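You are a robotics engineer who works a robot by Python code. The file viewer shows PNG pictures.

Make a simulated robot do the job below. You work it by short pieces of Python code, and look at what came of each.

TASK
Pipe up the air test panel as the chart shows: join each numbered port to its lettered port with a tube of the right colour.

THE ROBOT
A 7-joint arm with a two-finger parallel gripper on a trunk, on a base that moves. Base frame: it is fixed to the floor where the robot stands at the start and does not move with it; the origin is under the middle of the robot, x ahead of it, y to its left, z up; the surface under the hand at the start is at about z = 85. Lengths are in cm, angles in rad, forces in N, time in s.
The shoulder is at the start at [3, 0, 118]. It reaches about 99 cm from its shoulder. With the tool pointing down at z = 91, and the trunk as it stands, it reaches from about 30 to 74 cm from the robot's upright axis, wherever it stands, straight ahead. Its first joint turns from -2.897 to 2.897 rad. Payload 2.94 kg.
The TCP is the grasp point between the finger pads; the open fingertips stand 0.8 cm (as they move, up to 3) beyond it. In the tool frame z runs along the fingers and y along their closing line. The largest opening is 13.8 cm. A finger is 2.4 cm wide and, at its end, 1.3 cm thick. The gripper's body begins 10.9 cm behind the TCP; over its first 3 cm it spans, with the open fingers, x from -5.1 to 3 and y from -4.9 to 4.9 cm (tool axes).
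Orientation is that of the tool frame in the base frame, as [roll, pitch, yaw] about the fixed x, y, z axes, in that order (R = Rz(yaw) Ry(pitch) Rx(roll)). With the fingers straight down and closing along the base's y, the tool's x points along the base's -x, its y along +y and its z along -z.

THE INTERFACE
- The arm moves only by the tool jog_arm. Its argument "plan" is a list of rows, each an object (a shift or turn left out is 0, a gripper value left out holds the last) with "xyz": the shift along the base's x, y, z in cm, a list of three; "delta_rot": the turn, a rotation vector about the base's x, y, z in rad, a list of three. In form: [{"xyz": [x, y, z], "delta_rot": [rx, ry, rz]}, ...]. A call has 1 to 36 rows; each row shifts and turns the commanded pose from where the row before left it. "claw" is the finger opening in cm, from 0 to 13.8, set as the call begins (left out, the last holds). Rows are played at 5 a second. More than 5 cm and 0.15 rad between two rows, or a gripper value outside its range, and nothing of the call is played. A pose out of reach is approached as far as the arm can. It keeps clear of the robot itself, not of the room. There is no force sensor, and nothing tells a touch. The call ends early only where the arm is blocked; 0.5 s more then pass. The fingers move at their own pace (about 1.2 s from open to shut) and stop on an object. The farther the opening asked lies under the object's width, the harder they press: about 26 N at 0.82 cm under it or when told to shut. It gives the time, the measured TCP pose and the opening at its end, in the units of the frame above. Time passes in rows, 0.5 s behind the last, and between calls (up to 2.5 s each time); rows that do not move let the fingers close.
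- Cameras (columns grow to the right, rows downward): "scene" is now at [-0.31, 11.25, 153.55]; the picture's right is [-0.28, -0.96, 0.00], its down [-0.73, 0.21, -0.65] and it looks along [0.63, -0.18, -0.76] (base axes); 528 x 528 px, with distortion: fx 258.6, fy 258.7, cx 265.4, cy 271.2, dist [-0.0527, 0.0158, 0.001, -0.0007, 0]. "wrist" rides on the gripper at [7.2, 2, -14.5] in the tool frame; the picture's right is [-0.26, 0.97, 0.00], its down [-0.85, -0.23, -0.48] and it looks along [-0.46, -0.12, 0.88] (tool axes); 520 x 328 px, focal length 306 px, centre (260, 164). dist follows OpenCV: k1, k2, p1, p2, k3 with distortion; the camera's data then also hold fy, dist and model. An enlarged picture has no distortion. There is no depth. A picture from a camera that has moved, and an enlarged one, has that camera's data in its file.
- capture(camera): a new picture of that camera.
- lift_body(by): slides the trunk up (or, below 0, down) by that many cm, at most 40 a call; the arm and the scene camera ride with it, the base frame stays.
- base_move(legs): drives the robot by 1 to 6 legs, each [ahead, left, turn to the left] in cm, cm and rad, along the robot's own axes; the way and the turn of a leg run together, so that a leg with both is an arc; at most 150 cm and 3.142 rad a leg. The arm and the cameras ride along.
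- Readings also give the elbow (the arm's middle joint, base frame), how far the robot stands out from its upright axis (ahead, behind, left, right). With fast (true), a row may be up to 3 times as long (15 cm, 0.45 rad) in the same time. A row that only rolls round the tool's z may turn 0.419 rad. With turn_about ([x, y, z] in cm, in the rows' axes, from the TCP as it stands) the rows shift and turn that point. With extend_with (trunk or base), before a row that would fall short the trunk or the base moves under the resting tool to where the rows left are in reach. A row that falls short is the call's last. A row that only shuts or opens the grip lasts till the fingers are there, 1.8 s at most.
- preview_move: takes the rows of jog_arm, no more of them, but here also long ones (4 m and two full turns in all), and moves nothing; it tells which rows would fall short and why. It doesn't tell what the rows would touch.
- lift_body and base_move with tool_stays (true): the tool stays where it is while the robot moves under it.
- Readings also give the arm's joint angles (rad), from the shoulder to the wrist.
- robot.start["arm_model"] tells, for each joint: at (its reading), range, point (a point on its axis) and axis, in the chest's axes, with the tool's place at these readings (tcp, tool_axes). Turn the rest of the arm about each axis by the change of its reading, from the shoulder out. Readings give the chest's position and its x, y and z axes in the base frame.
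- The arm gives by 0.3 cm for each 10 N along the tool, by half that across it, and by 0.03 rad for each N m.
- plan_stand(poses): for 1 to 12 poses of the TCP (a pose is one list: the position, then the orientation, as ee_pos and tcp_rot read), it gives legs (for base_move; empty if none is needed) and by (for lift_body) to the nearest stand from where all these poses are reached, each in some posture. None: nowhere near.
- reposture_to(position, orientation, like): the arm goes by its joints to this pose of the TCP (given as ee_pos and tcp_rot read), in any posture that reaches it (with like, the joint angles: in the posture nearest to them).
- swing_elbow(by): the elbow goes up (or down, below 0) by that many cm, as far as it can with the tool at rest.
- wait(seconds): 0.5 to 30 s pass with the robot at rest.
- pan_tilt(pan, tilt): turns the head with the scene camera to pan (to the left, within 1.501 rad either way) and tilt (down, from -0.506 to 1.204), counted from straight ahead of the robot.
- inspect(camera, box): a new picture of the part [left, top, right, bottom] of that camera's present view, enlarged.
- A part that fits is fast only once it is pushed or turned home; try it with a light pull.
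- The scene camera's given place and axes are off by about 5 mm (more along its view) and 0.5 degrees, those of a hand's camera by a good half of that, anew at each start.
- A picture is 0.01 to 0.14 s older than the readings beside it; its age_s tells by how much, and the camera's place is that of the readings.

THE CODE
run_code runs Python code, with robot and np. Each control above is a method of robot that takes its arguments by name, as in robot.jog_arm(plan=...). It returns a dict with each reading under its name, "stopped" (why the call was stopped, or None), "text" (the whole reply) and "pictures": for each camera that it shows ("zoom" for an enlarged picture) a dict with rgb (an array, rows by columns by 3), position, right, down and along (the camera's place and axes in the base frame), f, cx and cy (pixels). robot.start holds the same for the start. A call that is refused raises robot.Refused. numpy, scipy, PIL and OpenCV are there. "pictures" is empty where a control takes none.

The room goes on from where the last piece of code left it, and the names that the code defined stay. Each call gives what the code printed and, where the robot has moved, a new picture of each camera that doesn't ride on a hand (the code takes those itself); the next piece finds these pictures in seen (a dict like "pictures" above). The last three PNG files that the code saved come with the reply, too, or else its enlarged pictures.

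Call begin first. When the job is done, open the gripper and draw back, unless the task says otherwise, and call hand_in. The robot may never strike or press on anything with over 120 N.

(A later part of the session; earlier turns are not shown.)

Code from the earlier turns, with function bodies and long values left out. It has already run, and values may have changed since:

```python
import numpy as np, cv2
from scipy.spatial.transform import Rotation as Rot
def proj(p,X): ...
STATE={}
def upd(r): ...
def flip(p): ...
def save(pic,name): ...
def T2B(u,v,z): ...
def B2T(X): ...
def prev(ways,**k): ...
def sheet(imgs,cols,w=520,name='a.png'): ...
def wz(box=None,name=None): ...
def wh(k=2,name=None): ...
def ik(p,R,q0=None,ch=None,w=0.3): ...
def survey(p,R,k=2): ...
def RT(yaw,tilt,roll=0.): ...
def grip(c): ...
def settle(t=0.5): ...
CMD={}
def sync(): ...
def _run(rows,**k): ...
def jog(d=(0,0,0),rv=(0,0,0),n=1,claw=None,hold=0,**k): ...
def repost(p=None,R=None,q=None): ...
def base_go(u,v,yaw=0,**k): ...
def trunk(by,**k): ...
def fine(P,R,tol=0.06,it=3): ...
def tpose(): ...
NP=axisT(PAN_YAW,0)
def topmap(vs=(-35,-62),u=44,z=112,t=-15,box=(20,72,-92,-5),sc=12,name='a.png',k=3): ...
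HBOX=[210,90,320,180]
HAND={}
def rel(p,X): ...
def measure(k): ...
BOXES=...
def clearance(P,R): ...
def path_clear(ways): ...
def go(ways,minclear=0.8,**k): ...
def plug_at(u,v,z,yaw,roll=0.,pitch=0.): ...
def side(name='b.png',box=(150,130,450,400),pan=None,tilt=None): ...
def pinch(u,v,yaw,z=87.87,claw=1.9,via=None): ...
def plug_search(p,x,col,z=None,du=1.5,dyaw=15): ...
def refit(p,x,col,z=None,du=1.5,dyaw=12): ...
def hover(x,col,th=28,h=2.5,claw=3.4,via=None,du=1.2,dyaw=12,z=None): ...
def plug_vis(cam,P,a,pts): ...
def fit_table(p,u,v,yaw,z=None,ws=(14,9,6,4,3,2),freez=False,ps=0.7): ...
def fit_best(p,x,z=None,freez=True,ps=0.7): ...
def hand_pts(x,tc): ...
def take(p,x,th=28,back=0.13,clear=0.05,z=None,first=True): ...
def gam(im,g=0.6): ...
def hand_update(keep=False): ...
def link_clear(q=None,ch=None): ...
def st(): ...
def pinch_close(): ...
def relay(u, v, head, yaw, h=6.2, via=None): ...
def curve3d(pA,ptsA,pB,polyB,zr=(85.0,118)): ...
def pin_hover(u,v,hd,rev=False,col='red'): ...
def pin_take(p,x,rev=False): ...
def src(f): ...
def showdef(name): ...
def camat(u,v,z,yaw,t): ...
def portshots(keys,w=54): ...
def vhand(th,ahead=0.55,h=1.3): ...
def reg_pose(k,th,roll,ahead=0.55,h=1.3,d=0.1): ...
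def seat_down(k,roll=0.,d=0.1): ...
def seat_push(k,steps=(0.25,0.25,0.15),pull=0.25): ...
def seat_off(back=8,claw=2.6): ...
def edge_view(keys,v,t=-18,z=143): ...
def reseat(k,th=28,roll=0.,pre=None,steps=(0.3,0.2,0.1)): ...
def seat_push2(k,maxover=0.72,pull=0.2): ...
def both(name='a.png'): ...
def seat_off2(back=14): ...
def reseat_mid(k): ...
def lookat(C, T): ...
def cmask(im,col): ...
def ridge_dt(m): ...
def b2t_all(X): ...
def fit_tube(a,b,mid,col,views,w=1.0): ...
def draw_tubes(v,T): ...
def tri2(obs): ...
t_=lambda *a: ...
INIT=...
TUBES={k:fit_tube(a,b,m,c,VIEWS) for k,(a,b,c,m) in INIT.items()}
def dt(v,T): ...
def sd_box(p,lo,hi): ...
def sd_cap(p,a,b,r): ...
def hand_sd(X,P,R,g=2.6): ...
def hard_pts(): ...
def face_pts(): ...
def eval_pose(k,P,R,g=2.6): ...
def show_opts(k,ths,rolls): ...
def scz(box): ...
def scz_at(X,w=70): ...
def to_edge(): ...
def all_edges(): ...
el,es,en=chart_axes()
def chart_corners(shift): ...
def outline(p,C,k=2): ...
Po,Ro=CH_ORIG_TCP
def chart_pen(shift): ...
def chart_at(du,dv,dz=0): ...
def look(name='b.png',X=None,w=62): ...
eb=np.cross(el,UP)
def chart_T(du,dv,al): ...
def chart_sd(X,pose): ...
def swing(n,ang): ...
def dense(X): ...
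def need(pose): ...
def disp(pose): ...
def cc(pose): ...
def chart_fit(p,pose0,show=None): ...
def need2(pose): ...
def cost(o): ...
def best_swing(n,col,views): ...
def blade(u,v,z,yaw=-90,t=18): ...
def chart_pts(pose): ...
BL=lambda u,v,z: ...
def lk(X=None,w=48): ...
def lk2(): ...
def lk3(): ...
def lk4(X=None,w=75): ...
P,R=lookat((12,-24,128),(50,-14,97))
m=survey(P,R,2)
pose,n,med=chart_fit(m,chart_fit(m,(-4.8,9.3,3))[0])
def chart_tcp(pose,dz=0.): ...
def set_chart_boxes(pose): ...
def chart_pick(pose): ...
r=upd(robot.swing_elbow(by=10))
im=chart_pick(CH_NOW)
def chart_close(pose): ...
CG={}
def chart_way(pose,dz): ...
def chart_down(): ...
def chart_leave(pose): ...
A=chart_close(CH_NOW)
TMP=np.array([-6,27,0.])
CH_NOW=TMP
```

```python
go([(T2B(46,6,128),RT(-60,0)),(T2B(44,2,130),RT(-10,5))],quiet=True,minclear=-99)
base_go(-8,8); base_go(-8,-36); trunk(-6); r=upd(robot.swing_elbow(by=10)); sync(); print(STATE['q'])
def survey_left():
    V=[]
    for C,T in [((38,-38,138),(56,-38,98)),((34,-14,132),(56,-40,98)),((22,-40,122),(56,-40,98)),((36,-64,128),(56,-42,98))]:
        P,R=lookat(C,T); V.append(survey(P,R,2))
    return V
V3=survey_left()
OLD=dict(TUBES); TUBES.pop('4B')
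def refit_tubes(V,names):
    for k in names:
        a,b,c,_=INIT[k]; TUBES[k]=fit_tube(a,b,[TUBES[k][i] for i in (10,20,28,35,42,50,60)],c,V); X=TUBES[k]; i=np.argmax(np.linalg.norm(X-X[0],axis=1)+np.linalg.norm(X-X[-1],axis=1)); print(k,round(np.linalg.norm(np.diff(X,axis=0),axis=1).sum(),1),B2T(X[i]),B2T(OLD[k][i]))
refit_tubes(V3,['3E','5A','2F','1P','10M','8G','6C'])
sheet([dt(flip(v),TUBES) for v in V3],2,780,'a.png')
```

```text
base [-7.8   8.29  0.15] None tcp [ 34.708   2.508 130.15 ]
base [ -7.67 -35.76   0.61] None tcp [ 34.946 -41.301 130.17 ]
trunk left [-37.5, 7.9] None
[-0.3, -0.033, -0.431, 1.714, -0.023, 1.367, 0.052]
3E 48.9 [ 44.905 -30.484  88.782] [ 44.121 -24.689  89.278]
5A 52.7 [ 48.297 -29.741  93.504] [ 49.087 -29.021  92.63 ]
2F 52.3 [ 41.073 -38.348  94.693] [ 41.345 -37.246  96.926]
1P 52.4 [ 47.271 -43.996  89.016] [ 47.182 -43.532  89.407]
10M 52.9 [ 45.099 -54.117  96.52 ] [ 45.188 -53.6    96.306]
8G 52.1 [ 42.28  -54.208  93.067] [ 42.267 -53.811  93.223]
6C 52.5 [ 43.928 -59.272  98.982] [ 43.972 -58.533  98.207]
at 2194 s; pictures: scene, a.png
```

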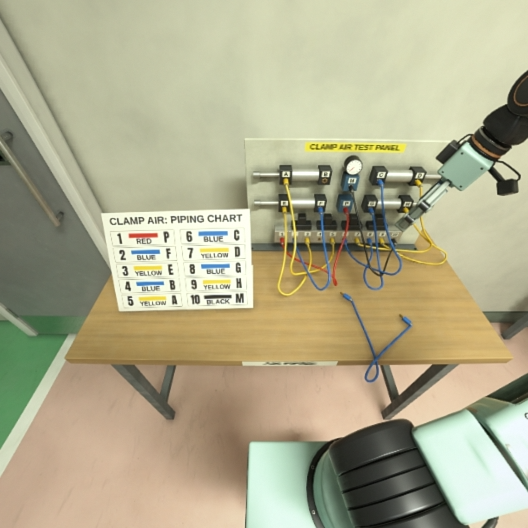

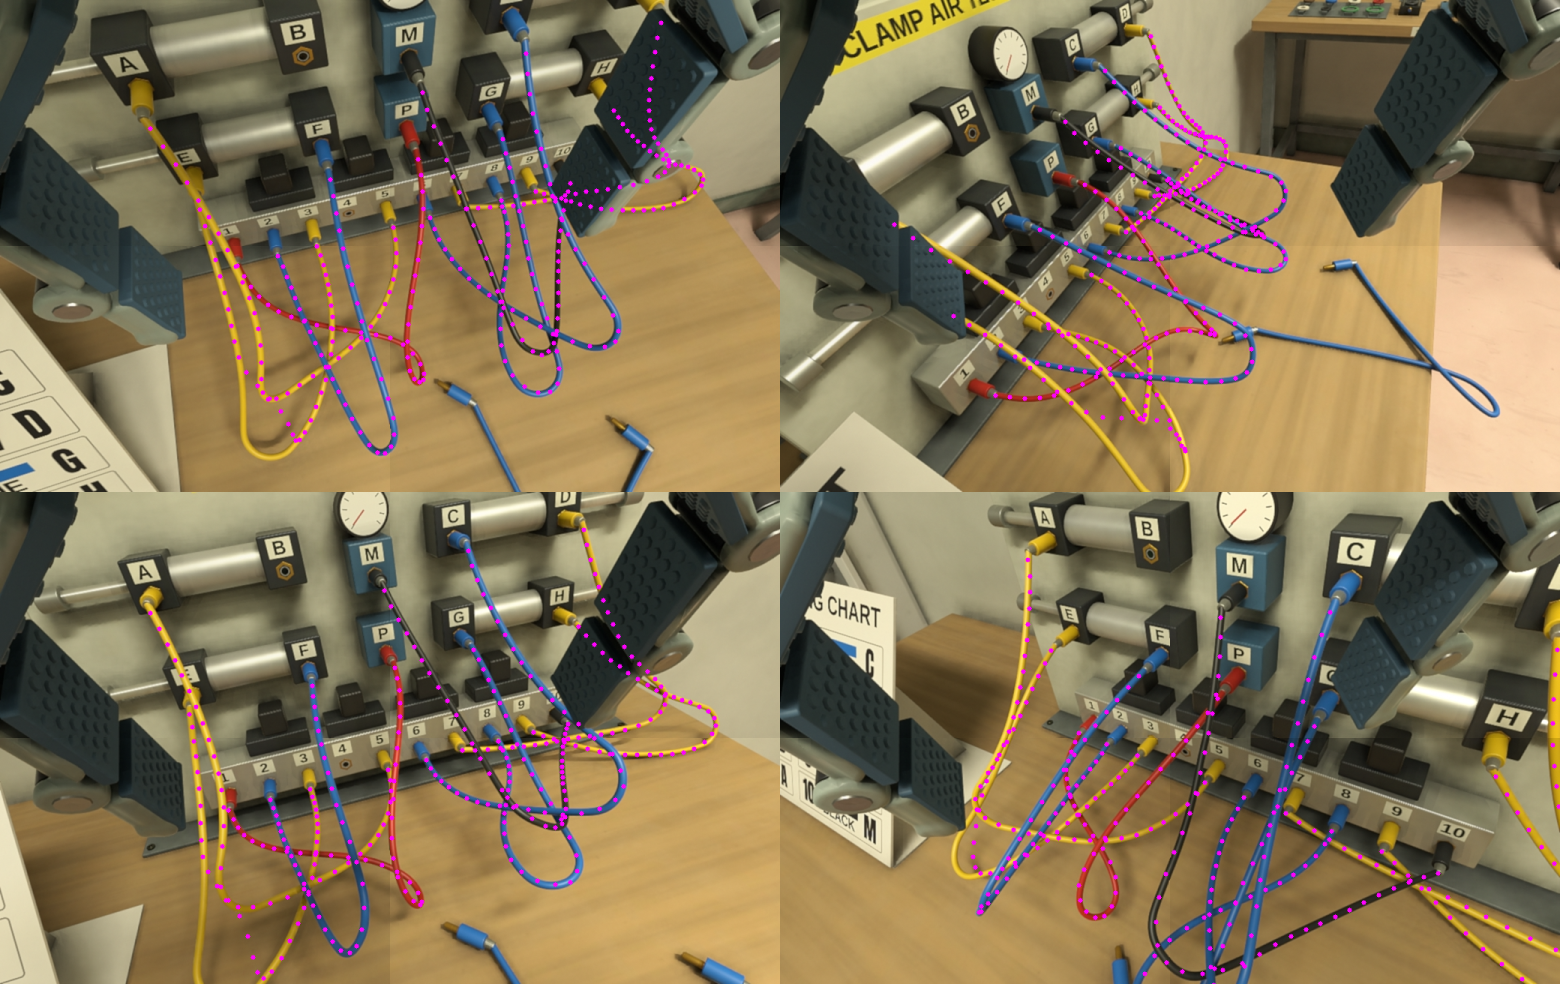

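```python
TUBES['3E']=OLD['3E']; TUBES['3E']=swing('3E',3)
HP,HN=hard_pts(); keep=(HN!='B')&(HN!='4'); HP,HN=HP[keep],HN[keep]
for th in (28,35):
    for roll in (-40,-30,-20,-10,0,10,20,30):
        P,R=reg_pose('F',th,roll); h,pen=eval_pose('F',P,R,1.4); print(th,roll,round(h,1),pen,clearance(P,R))
showdef('_run'); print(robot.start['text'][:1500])
```

```text
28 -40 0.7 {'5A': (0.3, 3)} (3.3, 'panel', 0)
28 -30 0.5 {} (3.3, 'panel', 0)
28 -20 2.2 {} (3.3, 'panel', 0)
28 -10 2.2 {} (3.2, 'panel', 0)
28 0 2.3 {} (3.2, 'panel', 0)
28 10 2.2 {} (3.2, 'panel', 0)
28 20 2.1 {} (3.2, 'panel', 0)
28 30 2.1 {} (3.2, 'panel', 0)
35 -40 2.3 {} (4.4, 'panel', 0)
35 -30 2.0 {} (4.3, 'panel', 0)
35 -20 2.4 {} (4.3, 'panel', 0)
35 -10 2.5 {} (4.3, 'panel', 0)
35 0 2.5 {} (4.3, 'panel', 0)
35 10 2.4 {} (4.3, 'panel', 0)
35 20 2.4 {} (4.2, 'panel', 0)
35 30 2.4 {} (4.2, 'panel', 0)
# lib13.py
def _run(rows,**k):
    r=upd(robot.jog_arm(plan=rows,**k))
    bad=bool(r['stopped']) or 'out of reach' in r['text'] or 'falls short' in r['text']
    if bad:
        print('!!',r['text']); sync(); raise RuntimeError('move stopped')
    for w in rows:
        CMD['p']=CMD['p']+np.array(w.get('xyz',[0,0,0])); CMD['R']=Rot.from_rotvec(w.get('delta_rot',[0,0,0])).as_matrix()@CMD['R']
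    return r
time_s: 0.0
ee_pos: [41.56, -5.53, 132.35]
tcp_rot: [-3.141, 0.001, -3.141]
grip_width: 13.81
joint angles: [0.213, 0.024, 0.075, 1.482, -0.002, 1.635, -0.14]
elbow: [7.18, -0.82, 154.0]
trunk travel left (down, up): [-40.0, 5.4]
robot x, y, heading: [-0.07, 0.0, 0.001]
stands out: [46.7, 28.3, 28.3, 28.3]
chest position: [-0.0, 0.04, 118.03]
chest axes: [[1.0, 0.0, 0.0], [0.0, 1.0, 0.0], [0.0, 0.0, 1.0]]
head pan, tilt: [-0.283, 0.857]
at 2194 s; pictures: none, as the robot has not moved
```

```python
go([(T2B(44,-42,124),RT(0,20))],quiet=True); base_go(-7,-54); print(STATE['q'])
P,R=reg_pose('F',32,0); zt=R[:,2]
go([(P-17*zt-0.8*NP,R)],claw=2.6,quiet=True); go([(P-3*zt-0.3*NP,R)],step=1.5,quiet=True)
seat_down('F'); grip(0); settle(); print(STATE['grip'],measure('F'))
def twist(k,deg,n=None):
    n=n or int(np.ceil(abs(deg)/2.5)); rows=[]; p=CMD['p'].copy(); X=AXP
    Rr=Rot.from_rotvec(NP*np.radians(deg)/n)
    for i in range(n):
        q=X+Rr.apply(p-X); rows.append({'xyz':(q-p).tolist(),'delta_rot':Rr.as_rotvec().tolist()}); p=q
    _run(rows); settle()
AXP=CMD['p']+CMD['R']@HAND['x'][:3]
def lk5(): return cv2.resize(scz_at(T2B(52,-38,95),42),(520,520),interpolation=cv2.INTER_CUBIC)
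A=[lk5()];W=[wz(HBOX)['rgb']]
twist('F',20); A.append(lk5()); W.append(wz(HBOX)['rgb']); print(measure('F'),STATE['q'])
twist('F',-40); A.append(lk5()); W.append(wz(HBOX)['rgb']); print(measure('F'),STATE['q'])
sheet(A,3,520,'a.png'); sheet([gam(w,0.7) for w in W],3,520,'b.png')
```

```text
base [ -6.74 -54.46   0.78] None tcp [ 44.774 -60.375 124.08 ]
[1.316, 0.794, 1.911, 1.676, -0.944, 1.442, 0.581]
 at [-0.094  0.073  0.134 -0.116 -0.115]
 at [-0.066 -0.01   0.041  0.302  0.256]
1.4 [-0.063 -0.006  0.034  0.271  0.252]
[-0.07  -0.028  0.035  0.275  0.324] [0.651, 1.082, 1.358, 1.527, -1.306, 0.785, 0.99]
[-0.104  0.024  0.053  0.196  0.083] [0.178, 0.969, 1.052, 1.328, -1.511, 1.246, 0.983]
at 2215 s; pictures: scene, a.png, b.png
```

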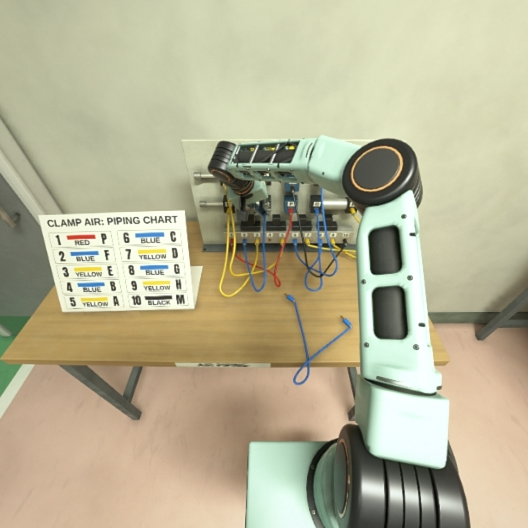

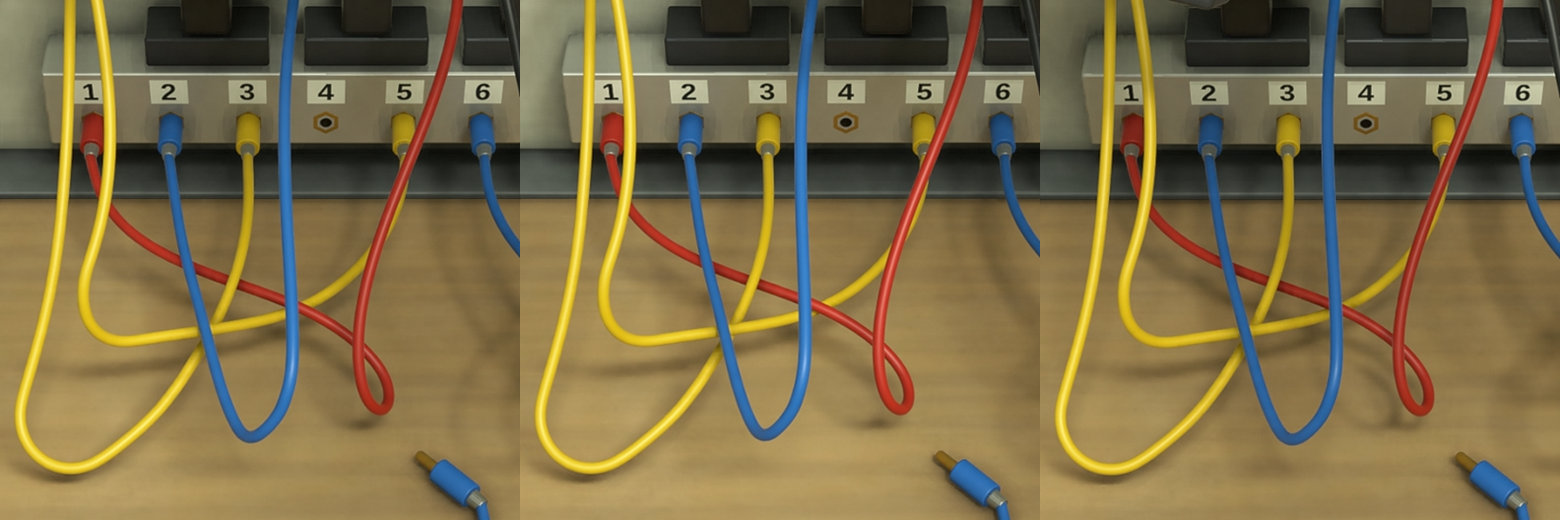

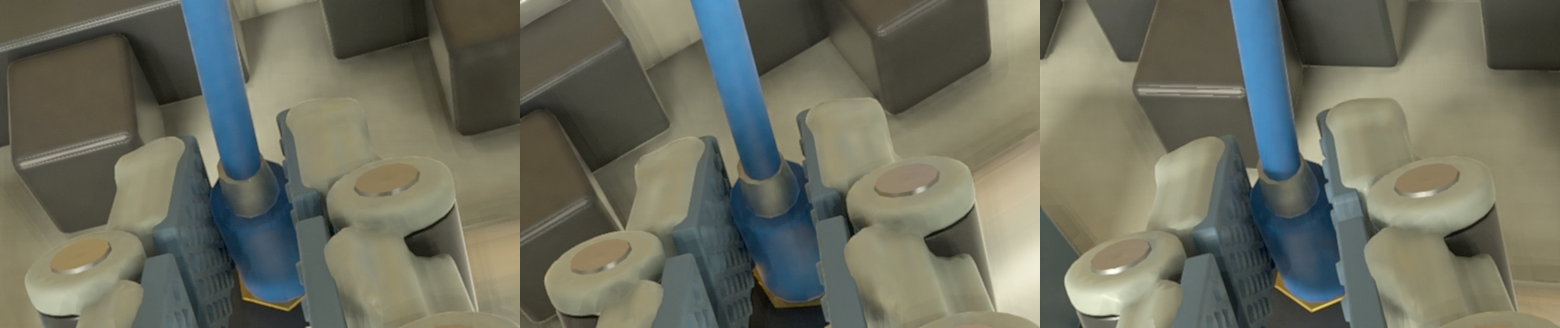

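```python
ROLL=-20; TW=-20
def stroke(k,a0=26,a1=-36):
    global ROLL,TW
    grip(2.3); twist(k,a0-ROLL,n=int(np.ceil(abs(a0-ROLL)/6))); grip(0); settle(0.5)
    if not 1.25<STATE['grip']<1.6: raise RuntimeError('grip')
    twist(k,a1-a0,n=int(np.ceil(abs(a1-a0)/4))); ROLL=a1; TW+=a1-a0; print(TW,measure(k),STATE['q'],link_clear())
twist('F',-16); ROLL=-36; TW=-36; A=[lk5()]; print(link_clear(),measure('F'))
for i in range(2): stroke('F'); A.append(lk5())
sheet(A,3,520,'a.png')
```

```text
(8.4, 'chart') [-0.1    0.038  0.041  0.366 -0.015]
-98 [-0.139 -0.009 -0.03   0.043 -0.394] [-0.017, 1.021, 0.92, 1.21, -1.607, 1.435, 0.909] (8.1, 'chart')
-160 [-0.118  0.013 -0.     0.316 -0.085] [-0.021, 1.005, 0.899, 1.222, -1.593, 1.415, 0.916] (8.2, 'chart')
at 2237 s; pictures: scene, a.png
```

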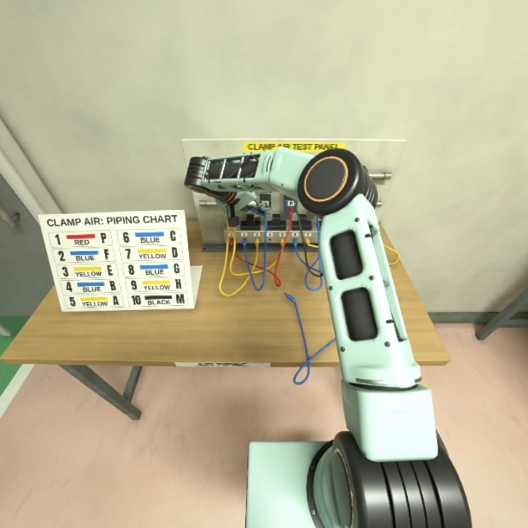

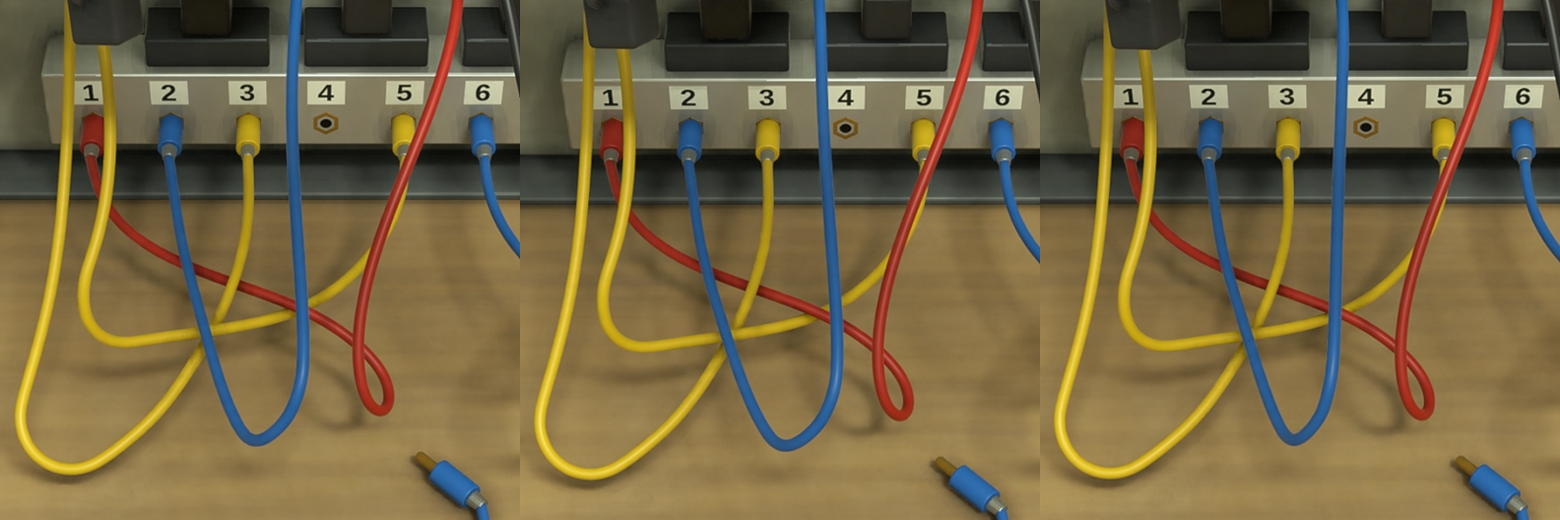

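```python
A=[lk5()];W=[gam(flip(wh(1))['rgb'],0.8)]
for i in range(2): stroke('F'); A.append(lk5()); W.append(gam(flip(wh(1))['rgb'],0.8))
sheet(A,3,520,'a.png'); sheet(W,3,520,'b.png')
```

```text
-222 [-0.119  0.066  0.065  0.395 -0.032] [-0.028, 1.002, 0.885, 1.222, -1.587, 1.408, 0.916] (8.1, 'chart')
-284 [-0.168  0.011  0.017  0.328  0.168] [-0.026, 1.004, 0.89, 1.227, -1.595, 1.414, 0.925] (8.0, 'chart')
at 2256 s; pictures: scene, a.png, b.png
```

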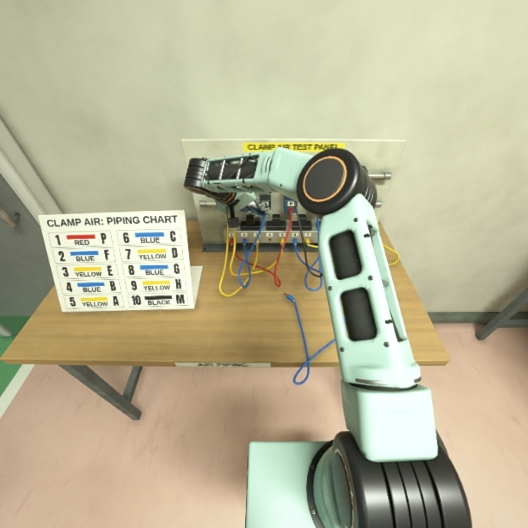

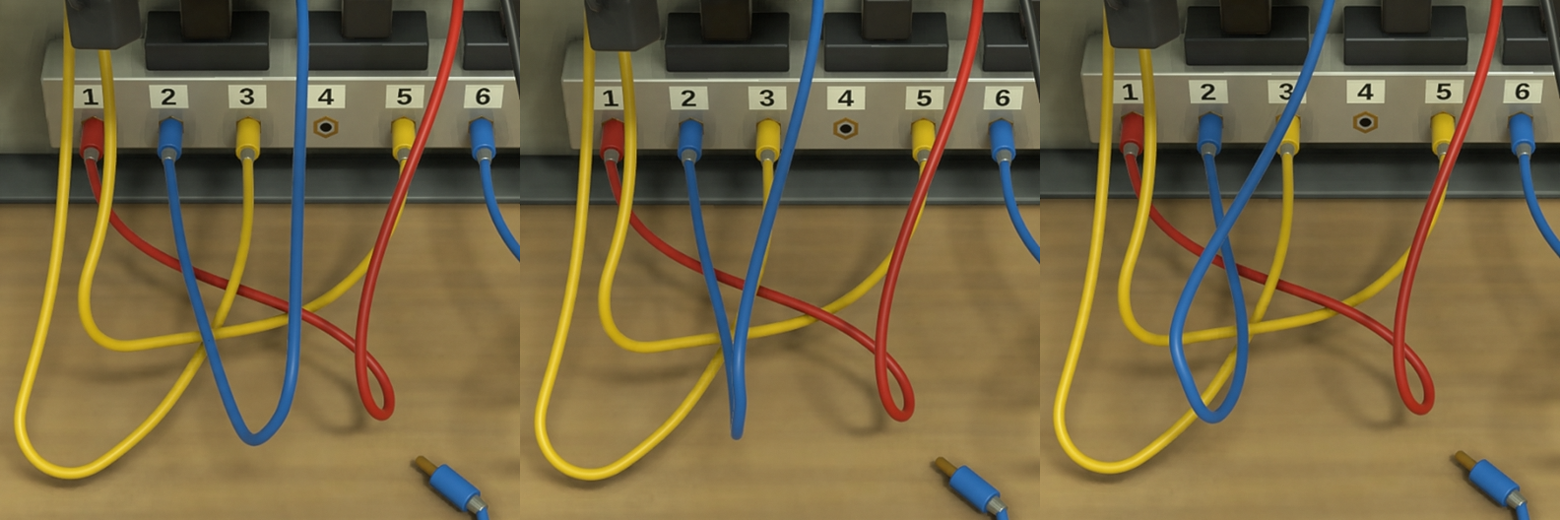

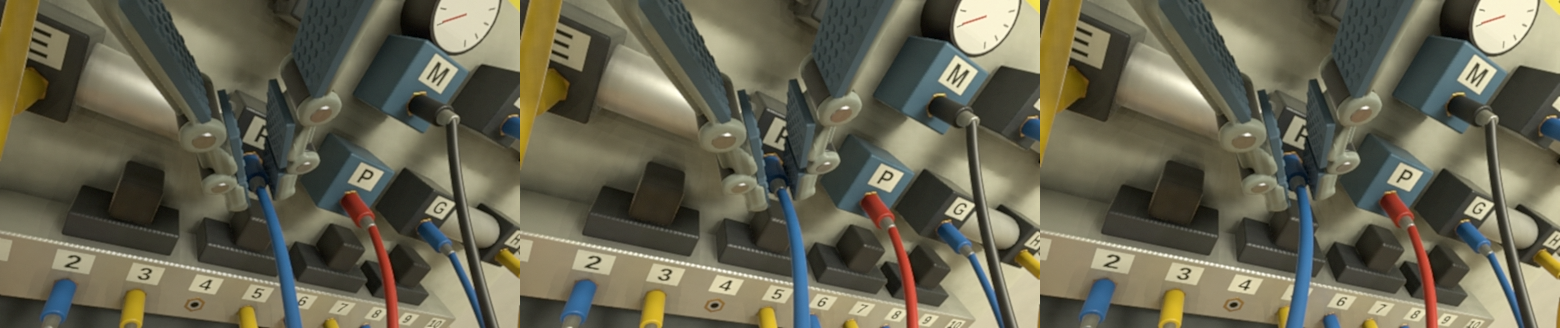

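```python
def stroke(k,a0,a1):
    global ROLL,TW
    if abs(a0-ROLL)>0.5: grip(2.3); twist(k,a0-ROLL,n=int(np.ceil(abs(a0-ROLL)/6))); grip(0); settle(0.5)
    if not 1.25<STATE['grip']<1.6: raise RuntimeError('grip')
    twist(k,a1-a0,n=int(np.ceil(abs(a1-a0)/4))); ROLL=a1; TW+=a1-a0; print(TW,measure(k),link_clear())
A=[]
for i in range(7):
    stroke('F',-36,26)
    if i>=1: im=lk5(); cv2.putText(im,str(TW),(10,500),cv2.FONT_HERSHEY_SIMPLEX,1.2,(255,0,255),3); A.append(im)
sheet(A,3,520,'a.png')
```

```text
-222 [-0.143 -0.026  0.005 -0.078  0.197] (12.3, 'panel')
-160 [-0.206  0.007  0.052  0.233  0.135] (12.2, 'panel')
-98 [-0.12  -0.008  0.008 -0.023  0.122] (12.1, 'panel')
-36 [-0.147 -0.024 -0.005  0.295  0.109] (12.0, 'panel')
26 [-0.111 -0.018  0.033  0.446  0.414] (12.1, 'panel')
88 [-0.157 -0.076  0.104  0.357  0.479] (12.3, 'panel')
150 [-0.159 -0.005 -0.093  0.272  0.017] (12.1, 'panel')
at 2320 s; pictures: scene, a.png
```

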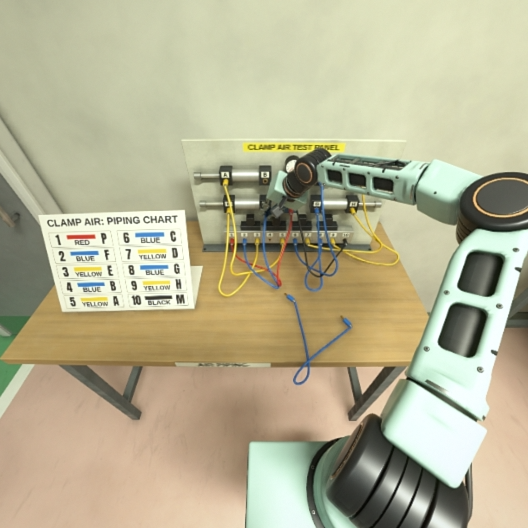

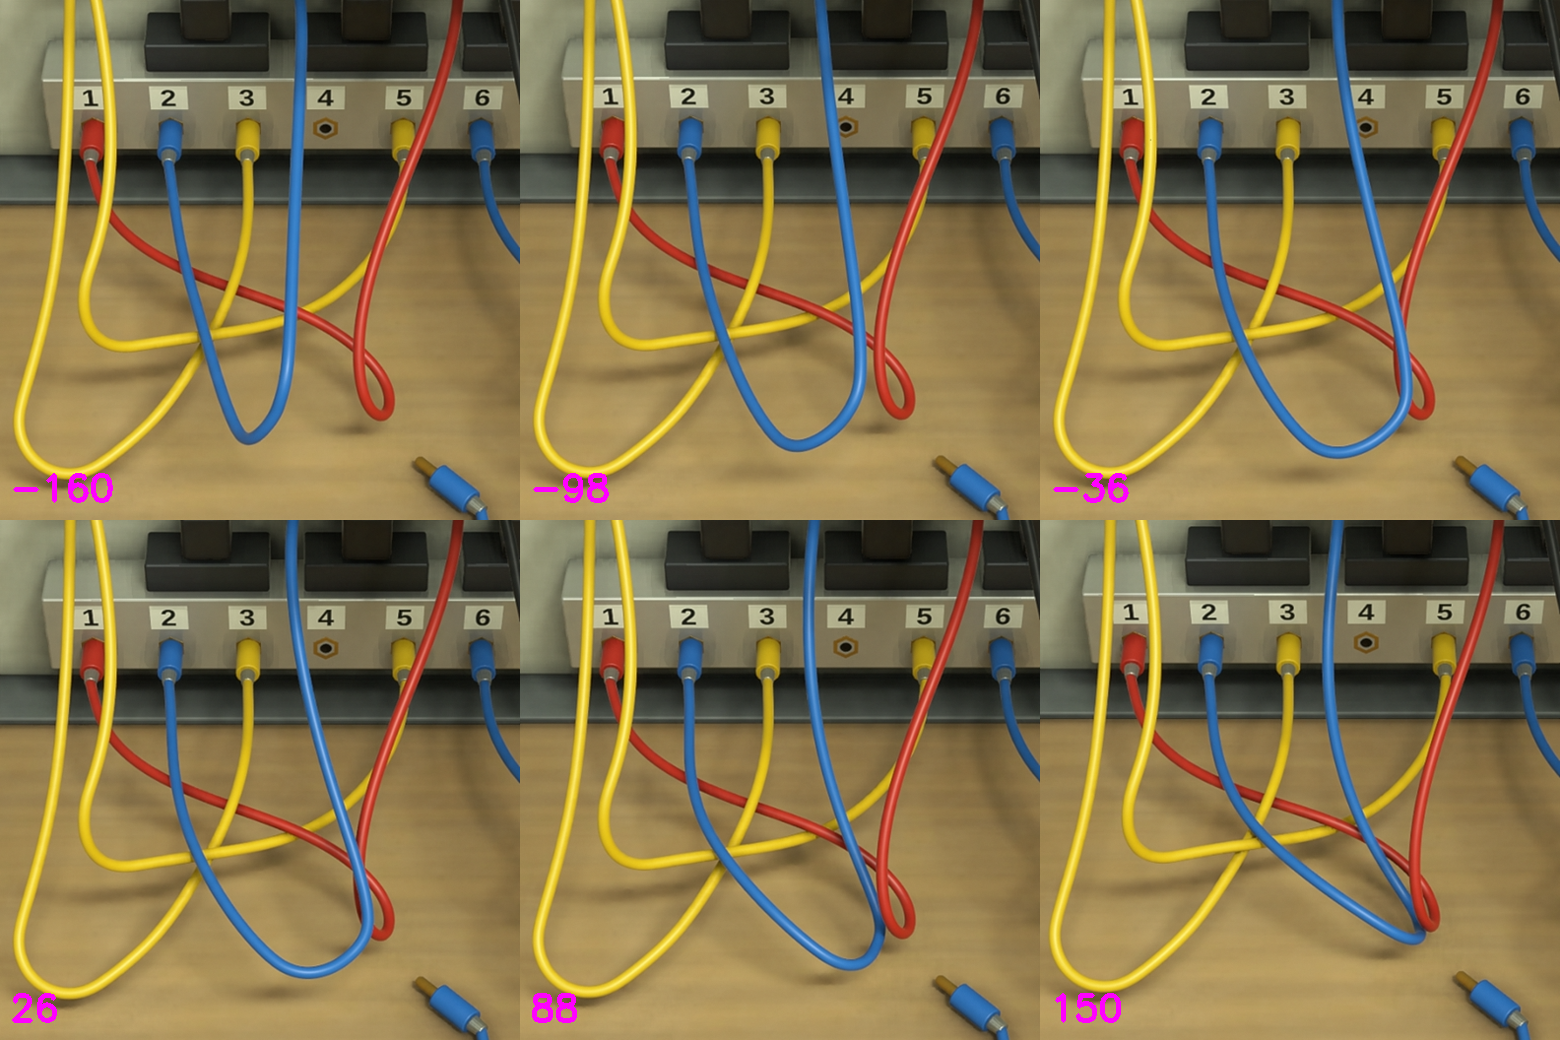

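```python
r0=measure('F'); jog(NP*0.5,n=3); r=measure('F'); print('push',r-r0); jog(-NP*0.5,n=2)
grip(2.6); settle(); a=lk5(); twist('F',-26,n=5); ROLL=0
zt=CMD['R'][:,2]; p0=CMD['p'].copy(); go([(p0-3*zt-0.3*NP,None),(p0-16*zt-1.0*NP,None)],step=1.5,quiet=True); HAND.clear()
go([(T2B(42,-48,126),RT(0,15))],quiet=True); b=lk5()
def nominal():
    q,e=ik(CMD['p'],CMD['R']); 
    if abs(STATE['q'][2])>0.6 or STATE['q'][1]*q[1]<-0.02: repost(q=q)
base_go(-8,-40); go([(T2B(34,-44,130),RT(0,5))],quiet=True); nominal()
V3=survey_left()
sheet([flip(v)['rgb'] for v in V3],2,780,'a.png'); sheet([a,b],2,520,'b.png')
```

```text
push [ 0.021  0.006 -0.004  0.003 -0.527]
base [ -8.05 -39.42   0.9 ] None tcp [ 40.905 -33.233 125.8  ]
t 2339.2 T [ 34.11 -43.94 130.01] grip 2.61 q [ 0.54 -0.03  0.39  1.53  0.02  1.55 -0.13] elbowT [ -3. -40. 151.] links (35.0, 'table')
at 2350 s; pictures: scene, a.png, b.png
```

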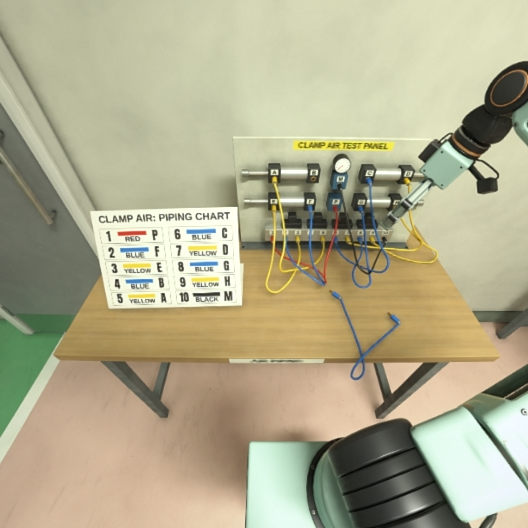

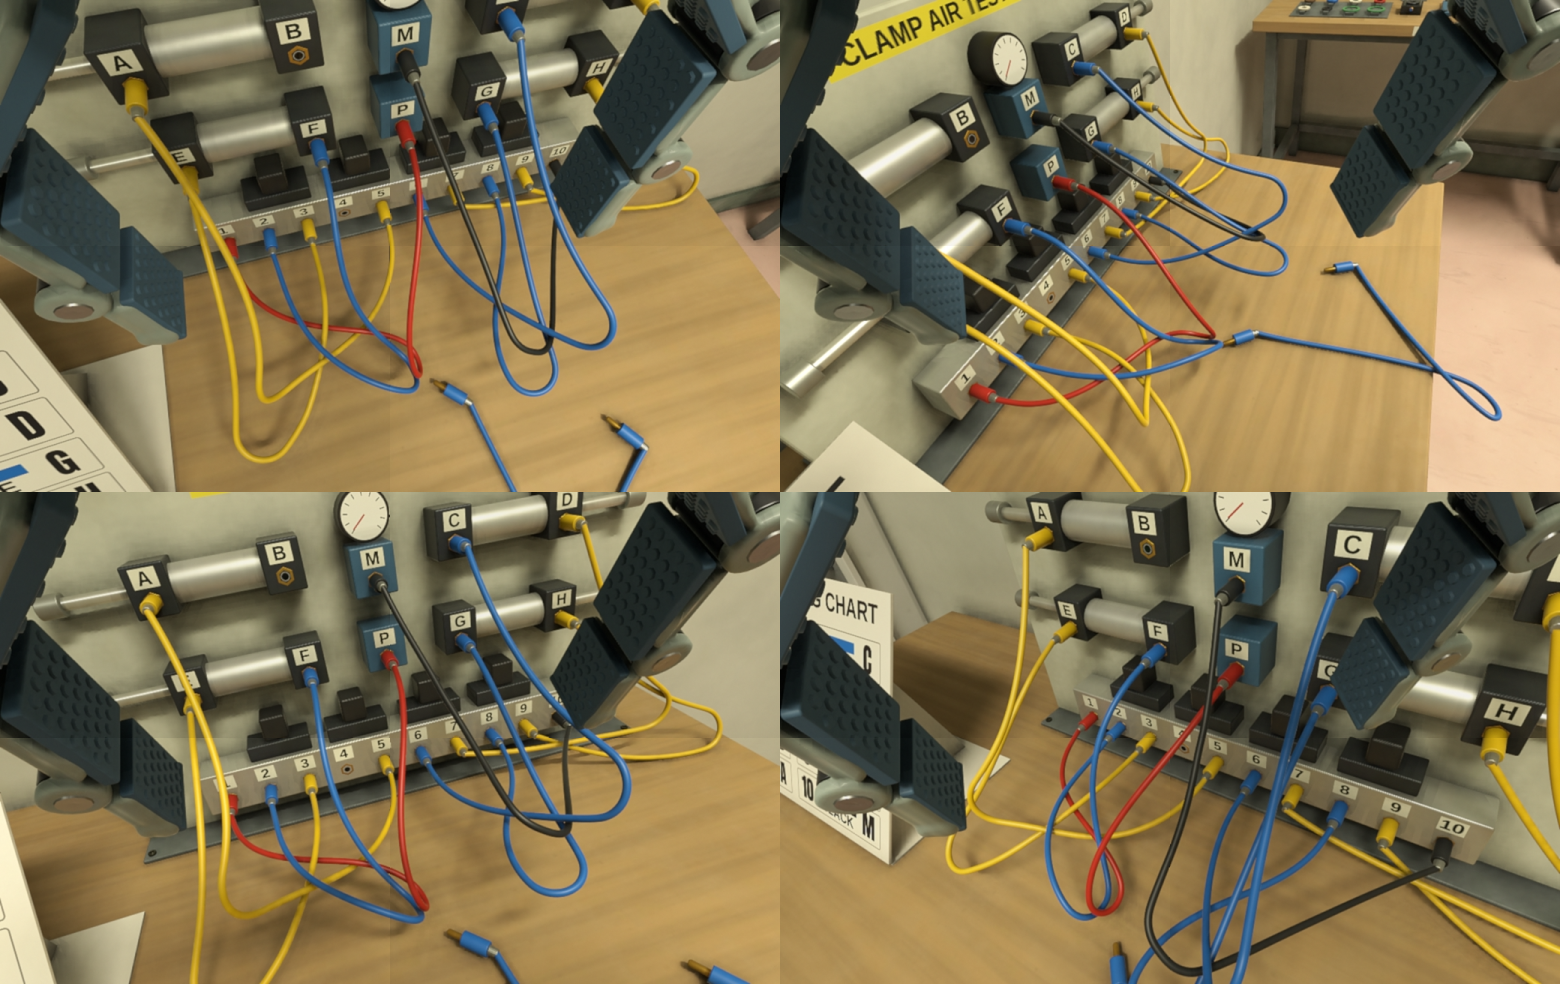

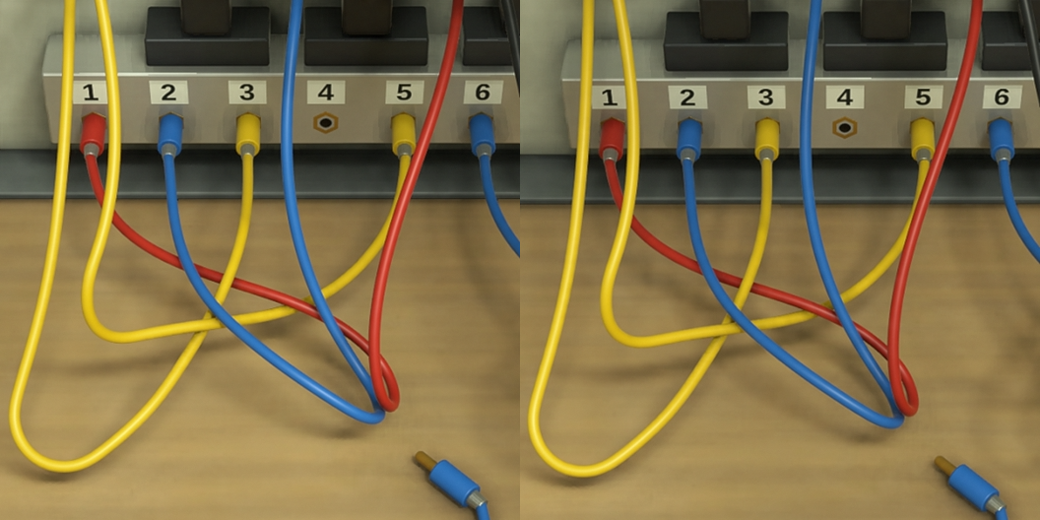

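```python
FV=[flip(v) for v in V3]
print(B2T(tri2({0:(412,388),2:(418,425),3:(305,422)})))
TUBES['2F']=fit_tube('2','F',[t_(58,-32,90.5),t_(52,-34.5,91.5),t_(47,-39.5,91),t_(45.5,-42.5,89),t_(48.5,-42,88.5),t_(53,-39,93),t_(59,-38,100)],'blue',V3)
refit_tubes(V3,['5A','1P','2F'])
for n in ('2F','1P'): print(n,[np.round(B2T(x),1).tolist() for x in TUBES[n][::5]])
def pen_all(pose): return {n:round(float(-min(a.min() for a in chart_sd(dense(X),pose))+0.25),1) for n,X in TUBES.items() if min(a.min() for a in chart_sd(dense(X),pose))<1.5}
for pose in [(-3.2,1.5,0),(-3.2,1.5,5),(-3.2,1.2,10),(-3.2,1.0,14)]: print(pose,pen_all(pose),disp(pose))
sheet([dt(v,{k:TUBES[k] for k in ('2F','1P','5A','3E')}) for v in FV],2,780,'a.png')
show_opts('4',(30,35,40,50),(0,6,12,18)); HAND.clear()
```

```text
[ 46.755 -43.253  89.205]
5A 52.5 [ 48.141 -29.794  93.938] [ 48.875 -28.613  93.152]
1P 52.2 [ 48.138 -44.494  88.32 ] [ 47.412 -43.842  89.094]
2F 52.0 [ 46.805 -43.499  88.739] [ 40.856 -36.457  95.431]
2F [[64.6, -31.7, 91.1], [60.9, -32.2, 91.0], [57.3, -32.9, 91.3], [53.7, -34.1, 91.7], [50.6, -36.1, 91.8], [47.8, -38.9, 91.6], [46.4, -42.1, 90.1], [47.6, -43.8, 88.2], [51.0, -42.5, 88.6], [53.1, -40.6, 91.3], [54.4, -39.4, 94.8], [56.4, -38.9, 98.0], [58.8, -39.0, 101.0], [61.9, -39.3, 103.2]]
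1P [[64.6, -27.1, 91.1], [60.8, -28.5, 90.7], [57.7, -30.8, 90.7], [55.5, -34.0, 90.9], [53.9, -37.7, 90.8], [53.0, -41.5, 89.4], [50.9, -44.1, 88.0], [48.1, -44.5, 88.3], [47.9, -43.6, 91.3], [49.9, -43.6, 94.3], [52.7, -44.5, 96.9], [55.4, -45.6, 99.4], [58.4, -46.8, 101.4], [61.9, -47.6, 103.0]]
(-3.2, 1.5, 0) {'3E': 0.4, '5A': 0.4, '2F': 0.4, '1P': -0.3} [3.5, 3.5, 3.5]
(-3.2, 1.5, 5) {'3E': 0.4, '5A': 0.4, '2F': -0.9} [3.7, 3.4, 3.4]
(-3.2, 1.2, 10) {'3E': 0.4, '5A': 0.0} [3.8, 3.3, 3.3]
(-3.2, 1.0, 14) {'3E': 0.4, '5A': -0.4} [3.8, 3.3, 3.3]
4 30 0 0.9 {'2F': (1.1, 1)}
4 30 6 0.8 {'2F': (1.3, 2), '1P': (0.5, 2)}
4 30 12 0.6 {'2F': (1.2, 2), '1P': (1.5, 2), '10M': (0.5, 3)}
4 30 18 0.4 {'2F': (0.0, 2), '1P': (1.2, 1), '10M': (1.7, 3)}
4 35 0 1.2 {'2F': (1.2, 1), '1P': (0.1, 3)}
4 35 6 1.0 {'2F': (1.6, 2), '1P': (0.8, 2)}
4 35 12 0.7 {'2F': (1.1, 2), '1P': (1.4, 2)}
4 35 18 0.4 {'2F': (0.1, 2), '1P': (1.1, 3), '10M': (1.2, 3)}
4 40 0 1.2 {'2F': (1.1, 1), '1P': (0.4, 3)}
4 40 6 1.0 {'2F': (1.5, 2), '1P': (1.0, 2)}
4 40 12 0.7 {'2F': (1.2, 2), '1P': (1.5, 2)}
4 40 18 0.4 {'2F': (0.2, 2), '1P': (1.1, 3), '10M': (0.9, 3)}
4 50 0 1.2 {'2F': (1.3, 1), '1P': (0.9, 3)}
4 50 6 1.0 {'2F': (1.4, 2), '1P': (1.5, 2)}
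4 50 12 0.7 {'2F': (1.4, 2), '1P': (1.4, 1)}
4 50 18 0.5 {'2F': (0.6, 2), '1P': (1.5, 3), '10M': (0.0, 3)}
at 2350 s; pictures: a.png
```

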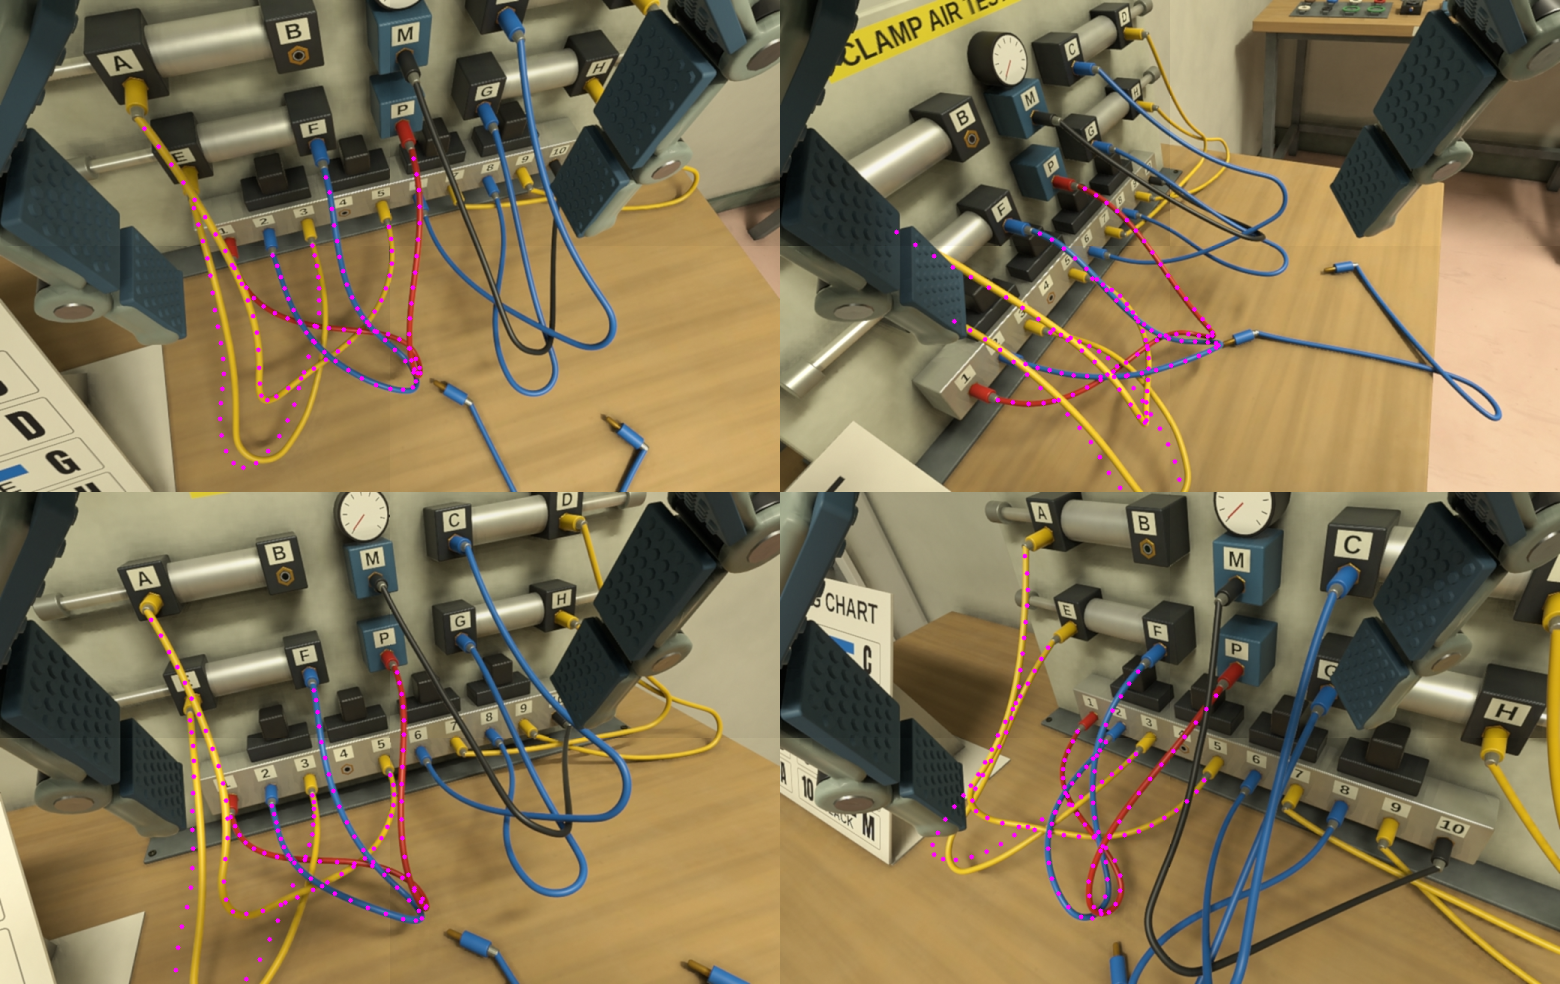

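```python
for n in ['pinch','pinch_close','relay','pin_hover','pin_take','refit']: showdef(n)
TUBES['3E']=OLD['3E']; TUBES['3E']=swing('3E',3); print(B2T(TUBES['3E'][35]),B2T(OLD['3E'][35]))
go([(T2B(36,-52,122),RT(0,10))],quiet=True); base_go(-11,-44); trunk(-9)
ms=topmap(vs=(-50,),u=31,z=114,t=-15,box=(14,58,-76,-24),sc=16); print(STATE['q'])
```

```text
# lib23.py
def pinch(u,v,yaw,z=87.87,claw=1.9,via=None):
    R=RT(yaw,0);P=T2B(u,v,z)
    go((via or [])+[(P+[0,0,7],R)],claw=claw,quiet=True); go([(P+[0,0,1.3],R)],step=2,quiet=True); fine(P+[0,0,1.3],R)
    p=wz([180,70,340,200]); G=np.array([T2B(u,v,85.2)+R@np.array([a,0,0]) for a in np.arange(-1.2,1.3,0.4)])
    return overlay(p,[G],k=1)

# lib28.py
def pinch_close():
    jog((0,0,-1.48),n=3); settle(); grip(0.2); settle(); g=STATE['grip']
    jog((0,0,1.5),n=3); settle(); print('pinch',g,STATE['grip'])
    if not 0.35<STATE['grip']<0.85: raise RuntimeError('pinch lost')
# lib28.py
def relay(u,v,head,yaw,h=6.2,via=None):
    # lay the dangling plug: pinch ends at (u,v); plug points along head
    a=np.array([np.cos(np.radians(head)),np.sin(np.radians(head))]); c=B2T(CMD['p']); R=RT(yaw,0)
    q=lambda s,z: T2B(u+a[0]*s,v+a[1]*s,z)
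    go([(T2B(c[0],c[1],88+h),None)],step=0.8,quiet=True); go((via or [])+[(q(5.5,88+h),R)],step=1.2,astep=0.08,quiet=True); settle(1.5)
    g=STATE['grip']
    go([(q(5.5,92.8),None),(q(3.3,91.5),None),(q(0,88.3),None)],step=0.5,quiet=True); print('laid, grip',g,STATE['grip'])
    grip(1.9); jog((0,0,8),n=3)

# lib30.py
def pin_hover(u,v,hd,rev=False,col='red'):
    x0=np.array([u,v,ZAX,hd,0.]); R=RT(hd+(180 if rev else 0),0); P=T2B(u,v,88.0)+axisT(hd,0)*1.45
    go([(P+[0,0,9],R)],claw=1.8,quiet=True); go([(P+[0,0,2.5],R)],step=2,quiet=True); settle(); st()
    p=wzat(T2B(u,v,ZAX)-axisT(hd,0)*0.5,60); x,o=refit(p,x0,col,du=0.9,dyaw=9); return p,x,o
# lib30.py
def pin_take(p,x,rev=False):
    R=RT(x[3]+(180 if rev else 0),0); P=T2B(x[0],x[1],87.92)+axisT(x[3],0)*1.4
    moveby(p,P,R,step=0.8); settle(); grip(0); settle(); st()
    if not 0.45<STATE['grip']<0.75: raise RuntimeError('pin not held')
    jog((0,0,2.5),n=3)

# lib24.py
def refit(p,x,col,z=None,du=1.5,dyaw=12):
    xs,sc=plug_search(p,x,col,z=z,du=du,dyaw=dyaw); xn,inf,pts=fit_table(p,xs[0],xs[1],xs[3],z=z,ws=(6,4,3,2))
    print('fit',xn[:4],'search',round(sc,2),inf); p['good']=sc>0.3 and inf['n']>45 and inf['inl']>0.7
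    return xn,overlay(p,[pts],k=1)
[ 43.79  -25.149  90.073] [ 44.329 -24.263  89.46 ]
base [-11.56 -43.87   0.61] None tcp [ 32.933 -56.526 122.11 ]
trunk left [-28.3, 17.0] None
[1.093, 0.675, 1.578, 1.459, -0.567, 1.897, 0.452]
at 2358 s; pictures: scene, a.png
```

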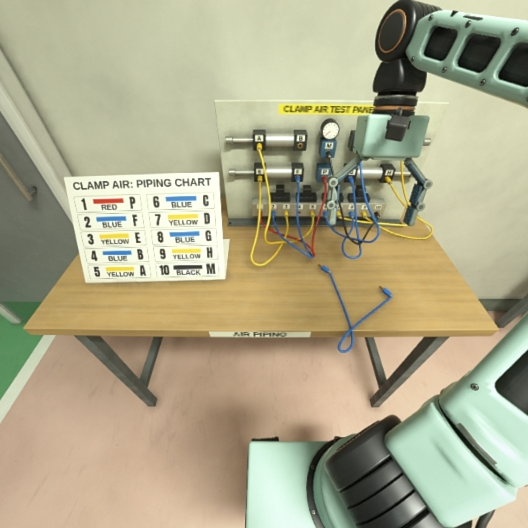

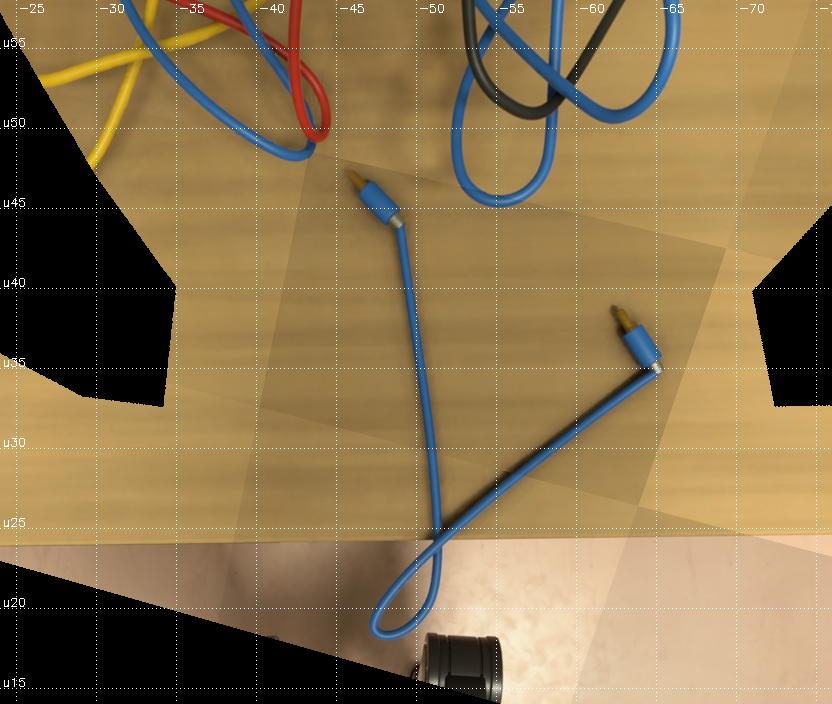

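```python
r=upd(robot.swing_elbow(by=25)); sync(); print(STATE['q'])
o=pinch(37.5,-49.9,8,via=[(T2B(35,-50,108),RT(8,0))]); print(STATE['q'],link_clear()); save(dict(rgb=o),'a.png')
```

```text
[0.742, 0.286, 0.771, 1.456, -0.188, 1.74, 0.042]
[0.646, 0.508, 0.634, 1.885, -0.384, 0.878, 0.051] (24.9, 'panel')
at 2366 s; pictures: scene, a.png
```

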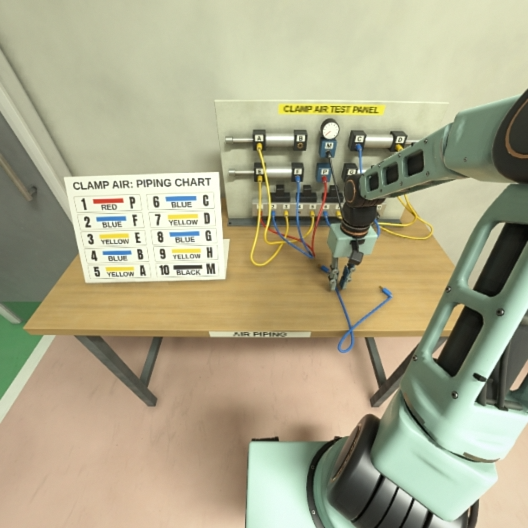

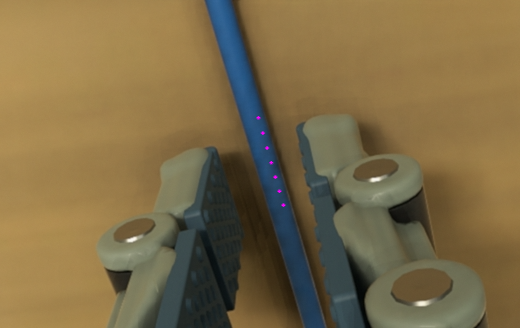

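```python
pinch_close()
pw=lambda u,v,y,z=89.0:(T2B(u,v,z),RT(y,0))
go([pw(35.5,-48.5,14),pw(35,-43,35),pw(35,-38.5,48),pw(33.5,-40,48,88.2)],step=0.7,astep=0.05,quiet=True); settle(); print(STATE['grip'])
a=cv2.resize(scz_at(T2B(32,-48,86),70),(700,700),interpolation=cv2.INTER_CUBIC); save(dict(rgb=a),'b.png'); save(flip(wh(1)),'a.png')
```

```text
pinch 0.47 0.47
0.47
at 2376 s; pictures: scene, b.png, a.png
```

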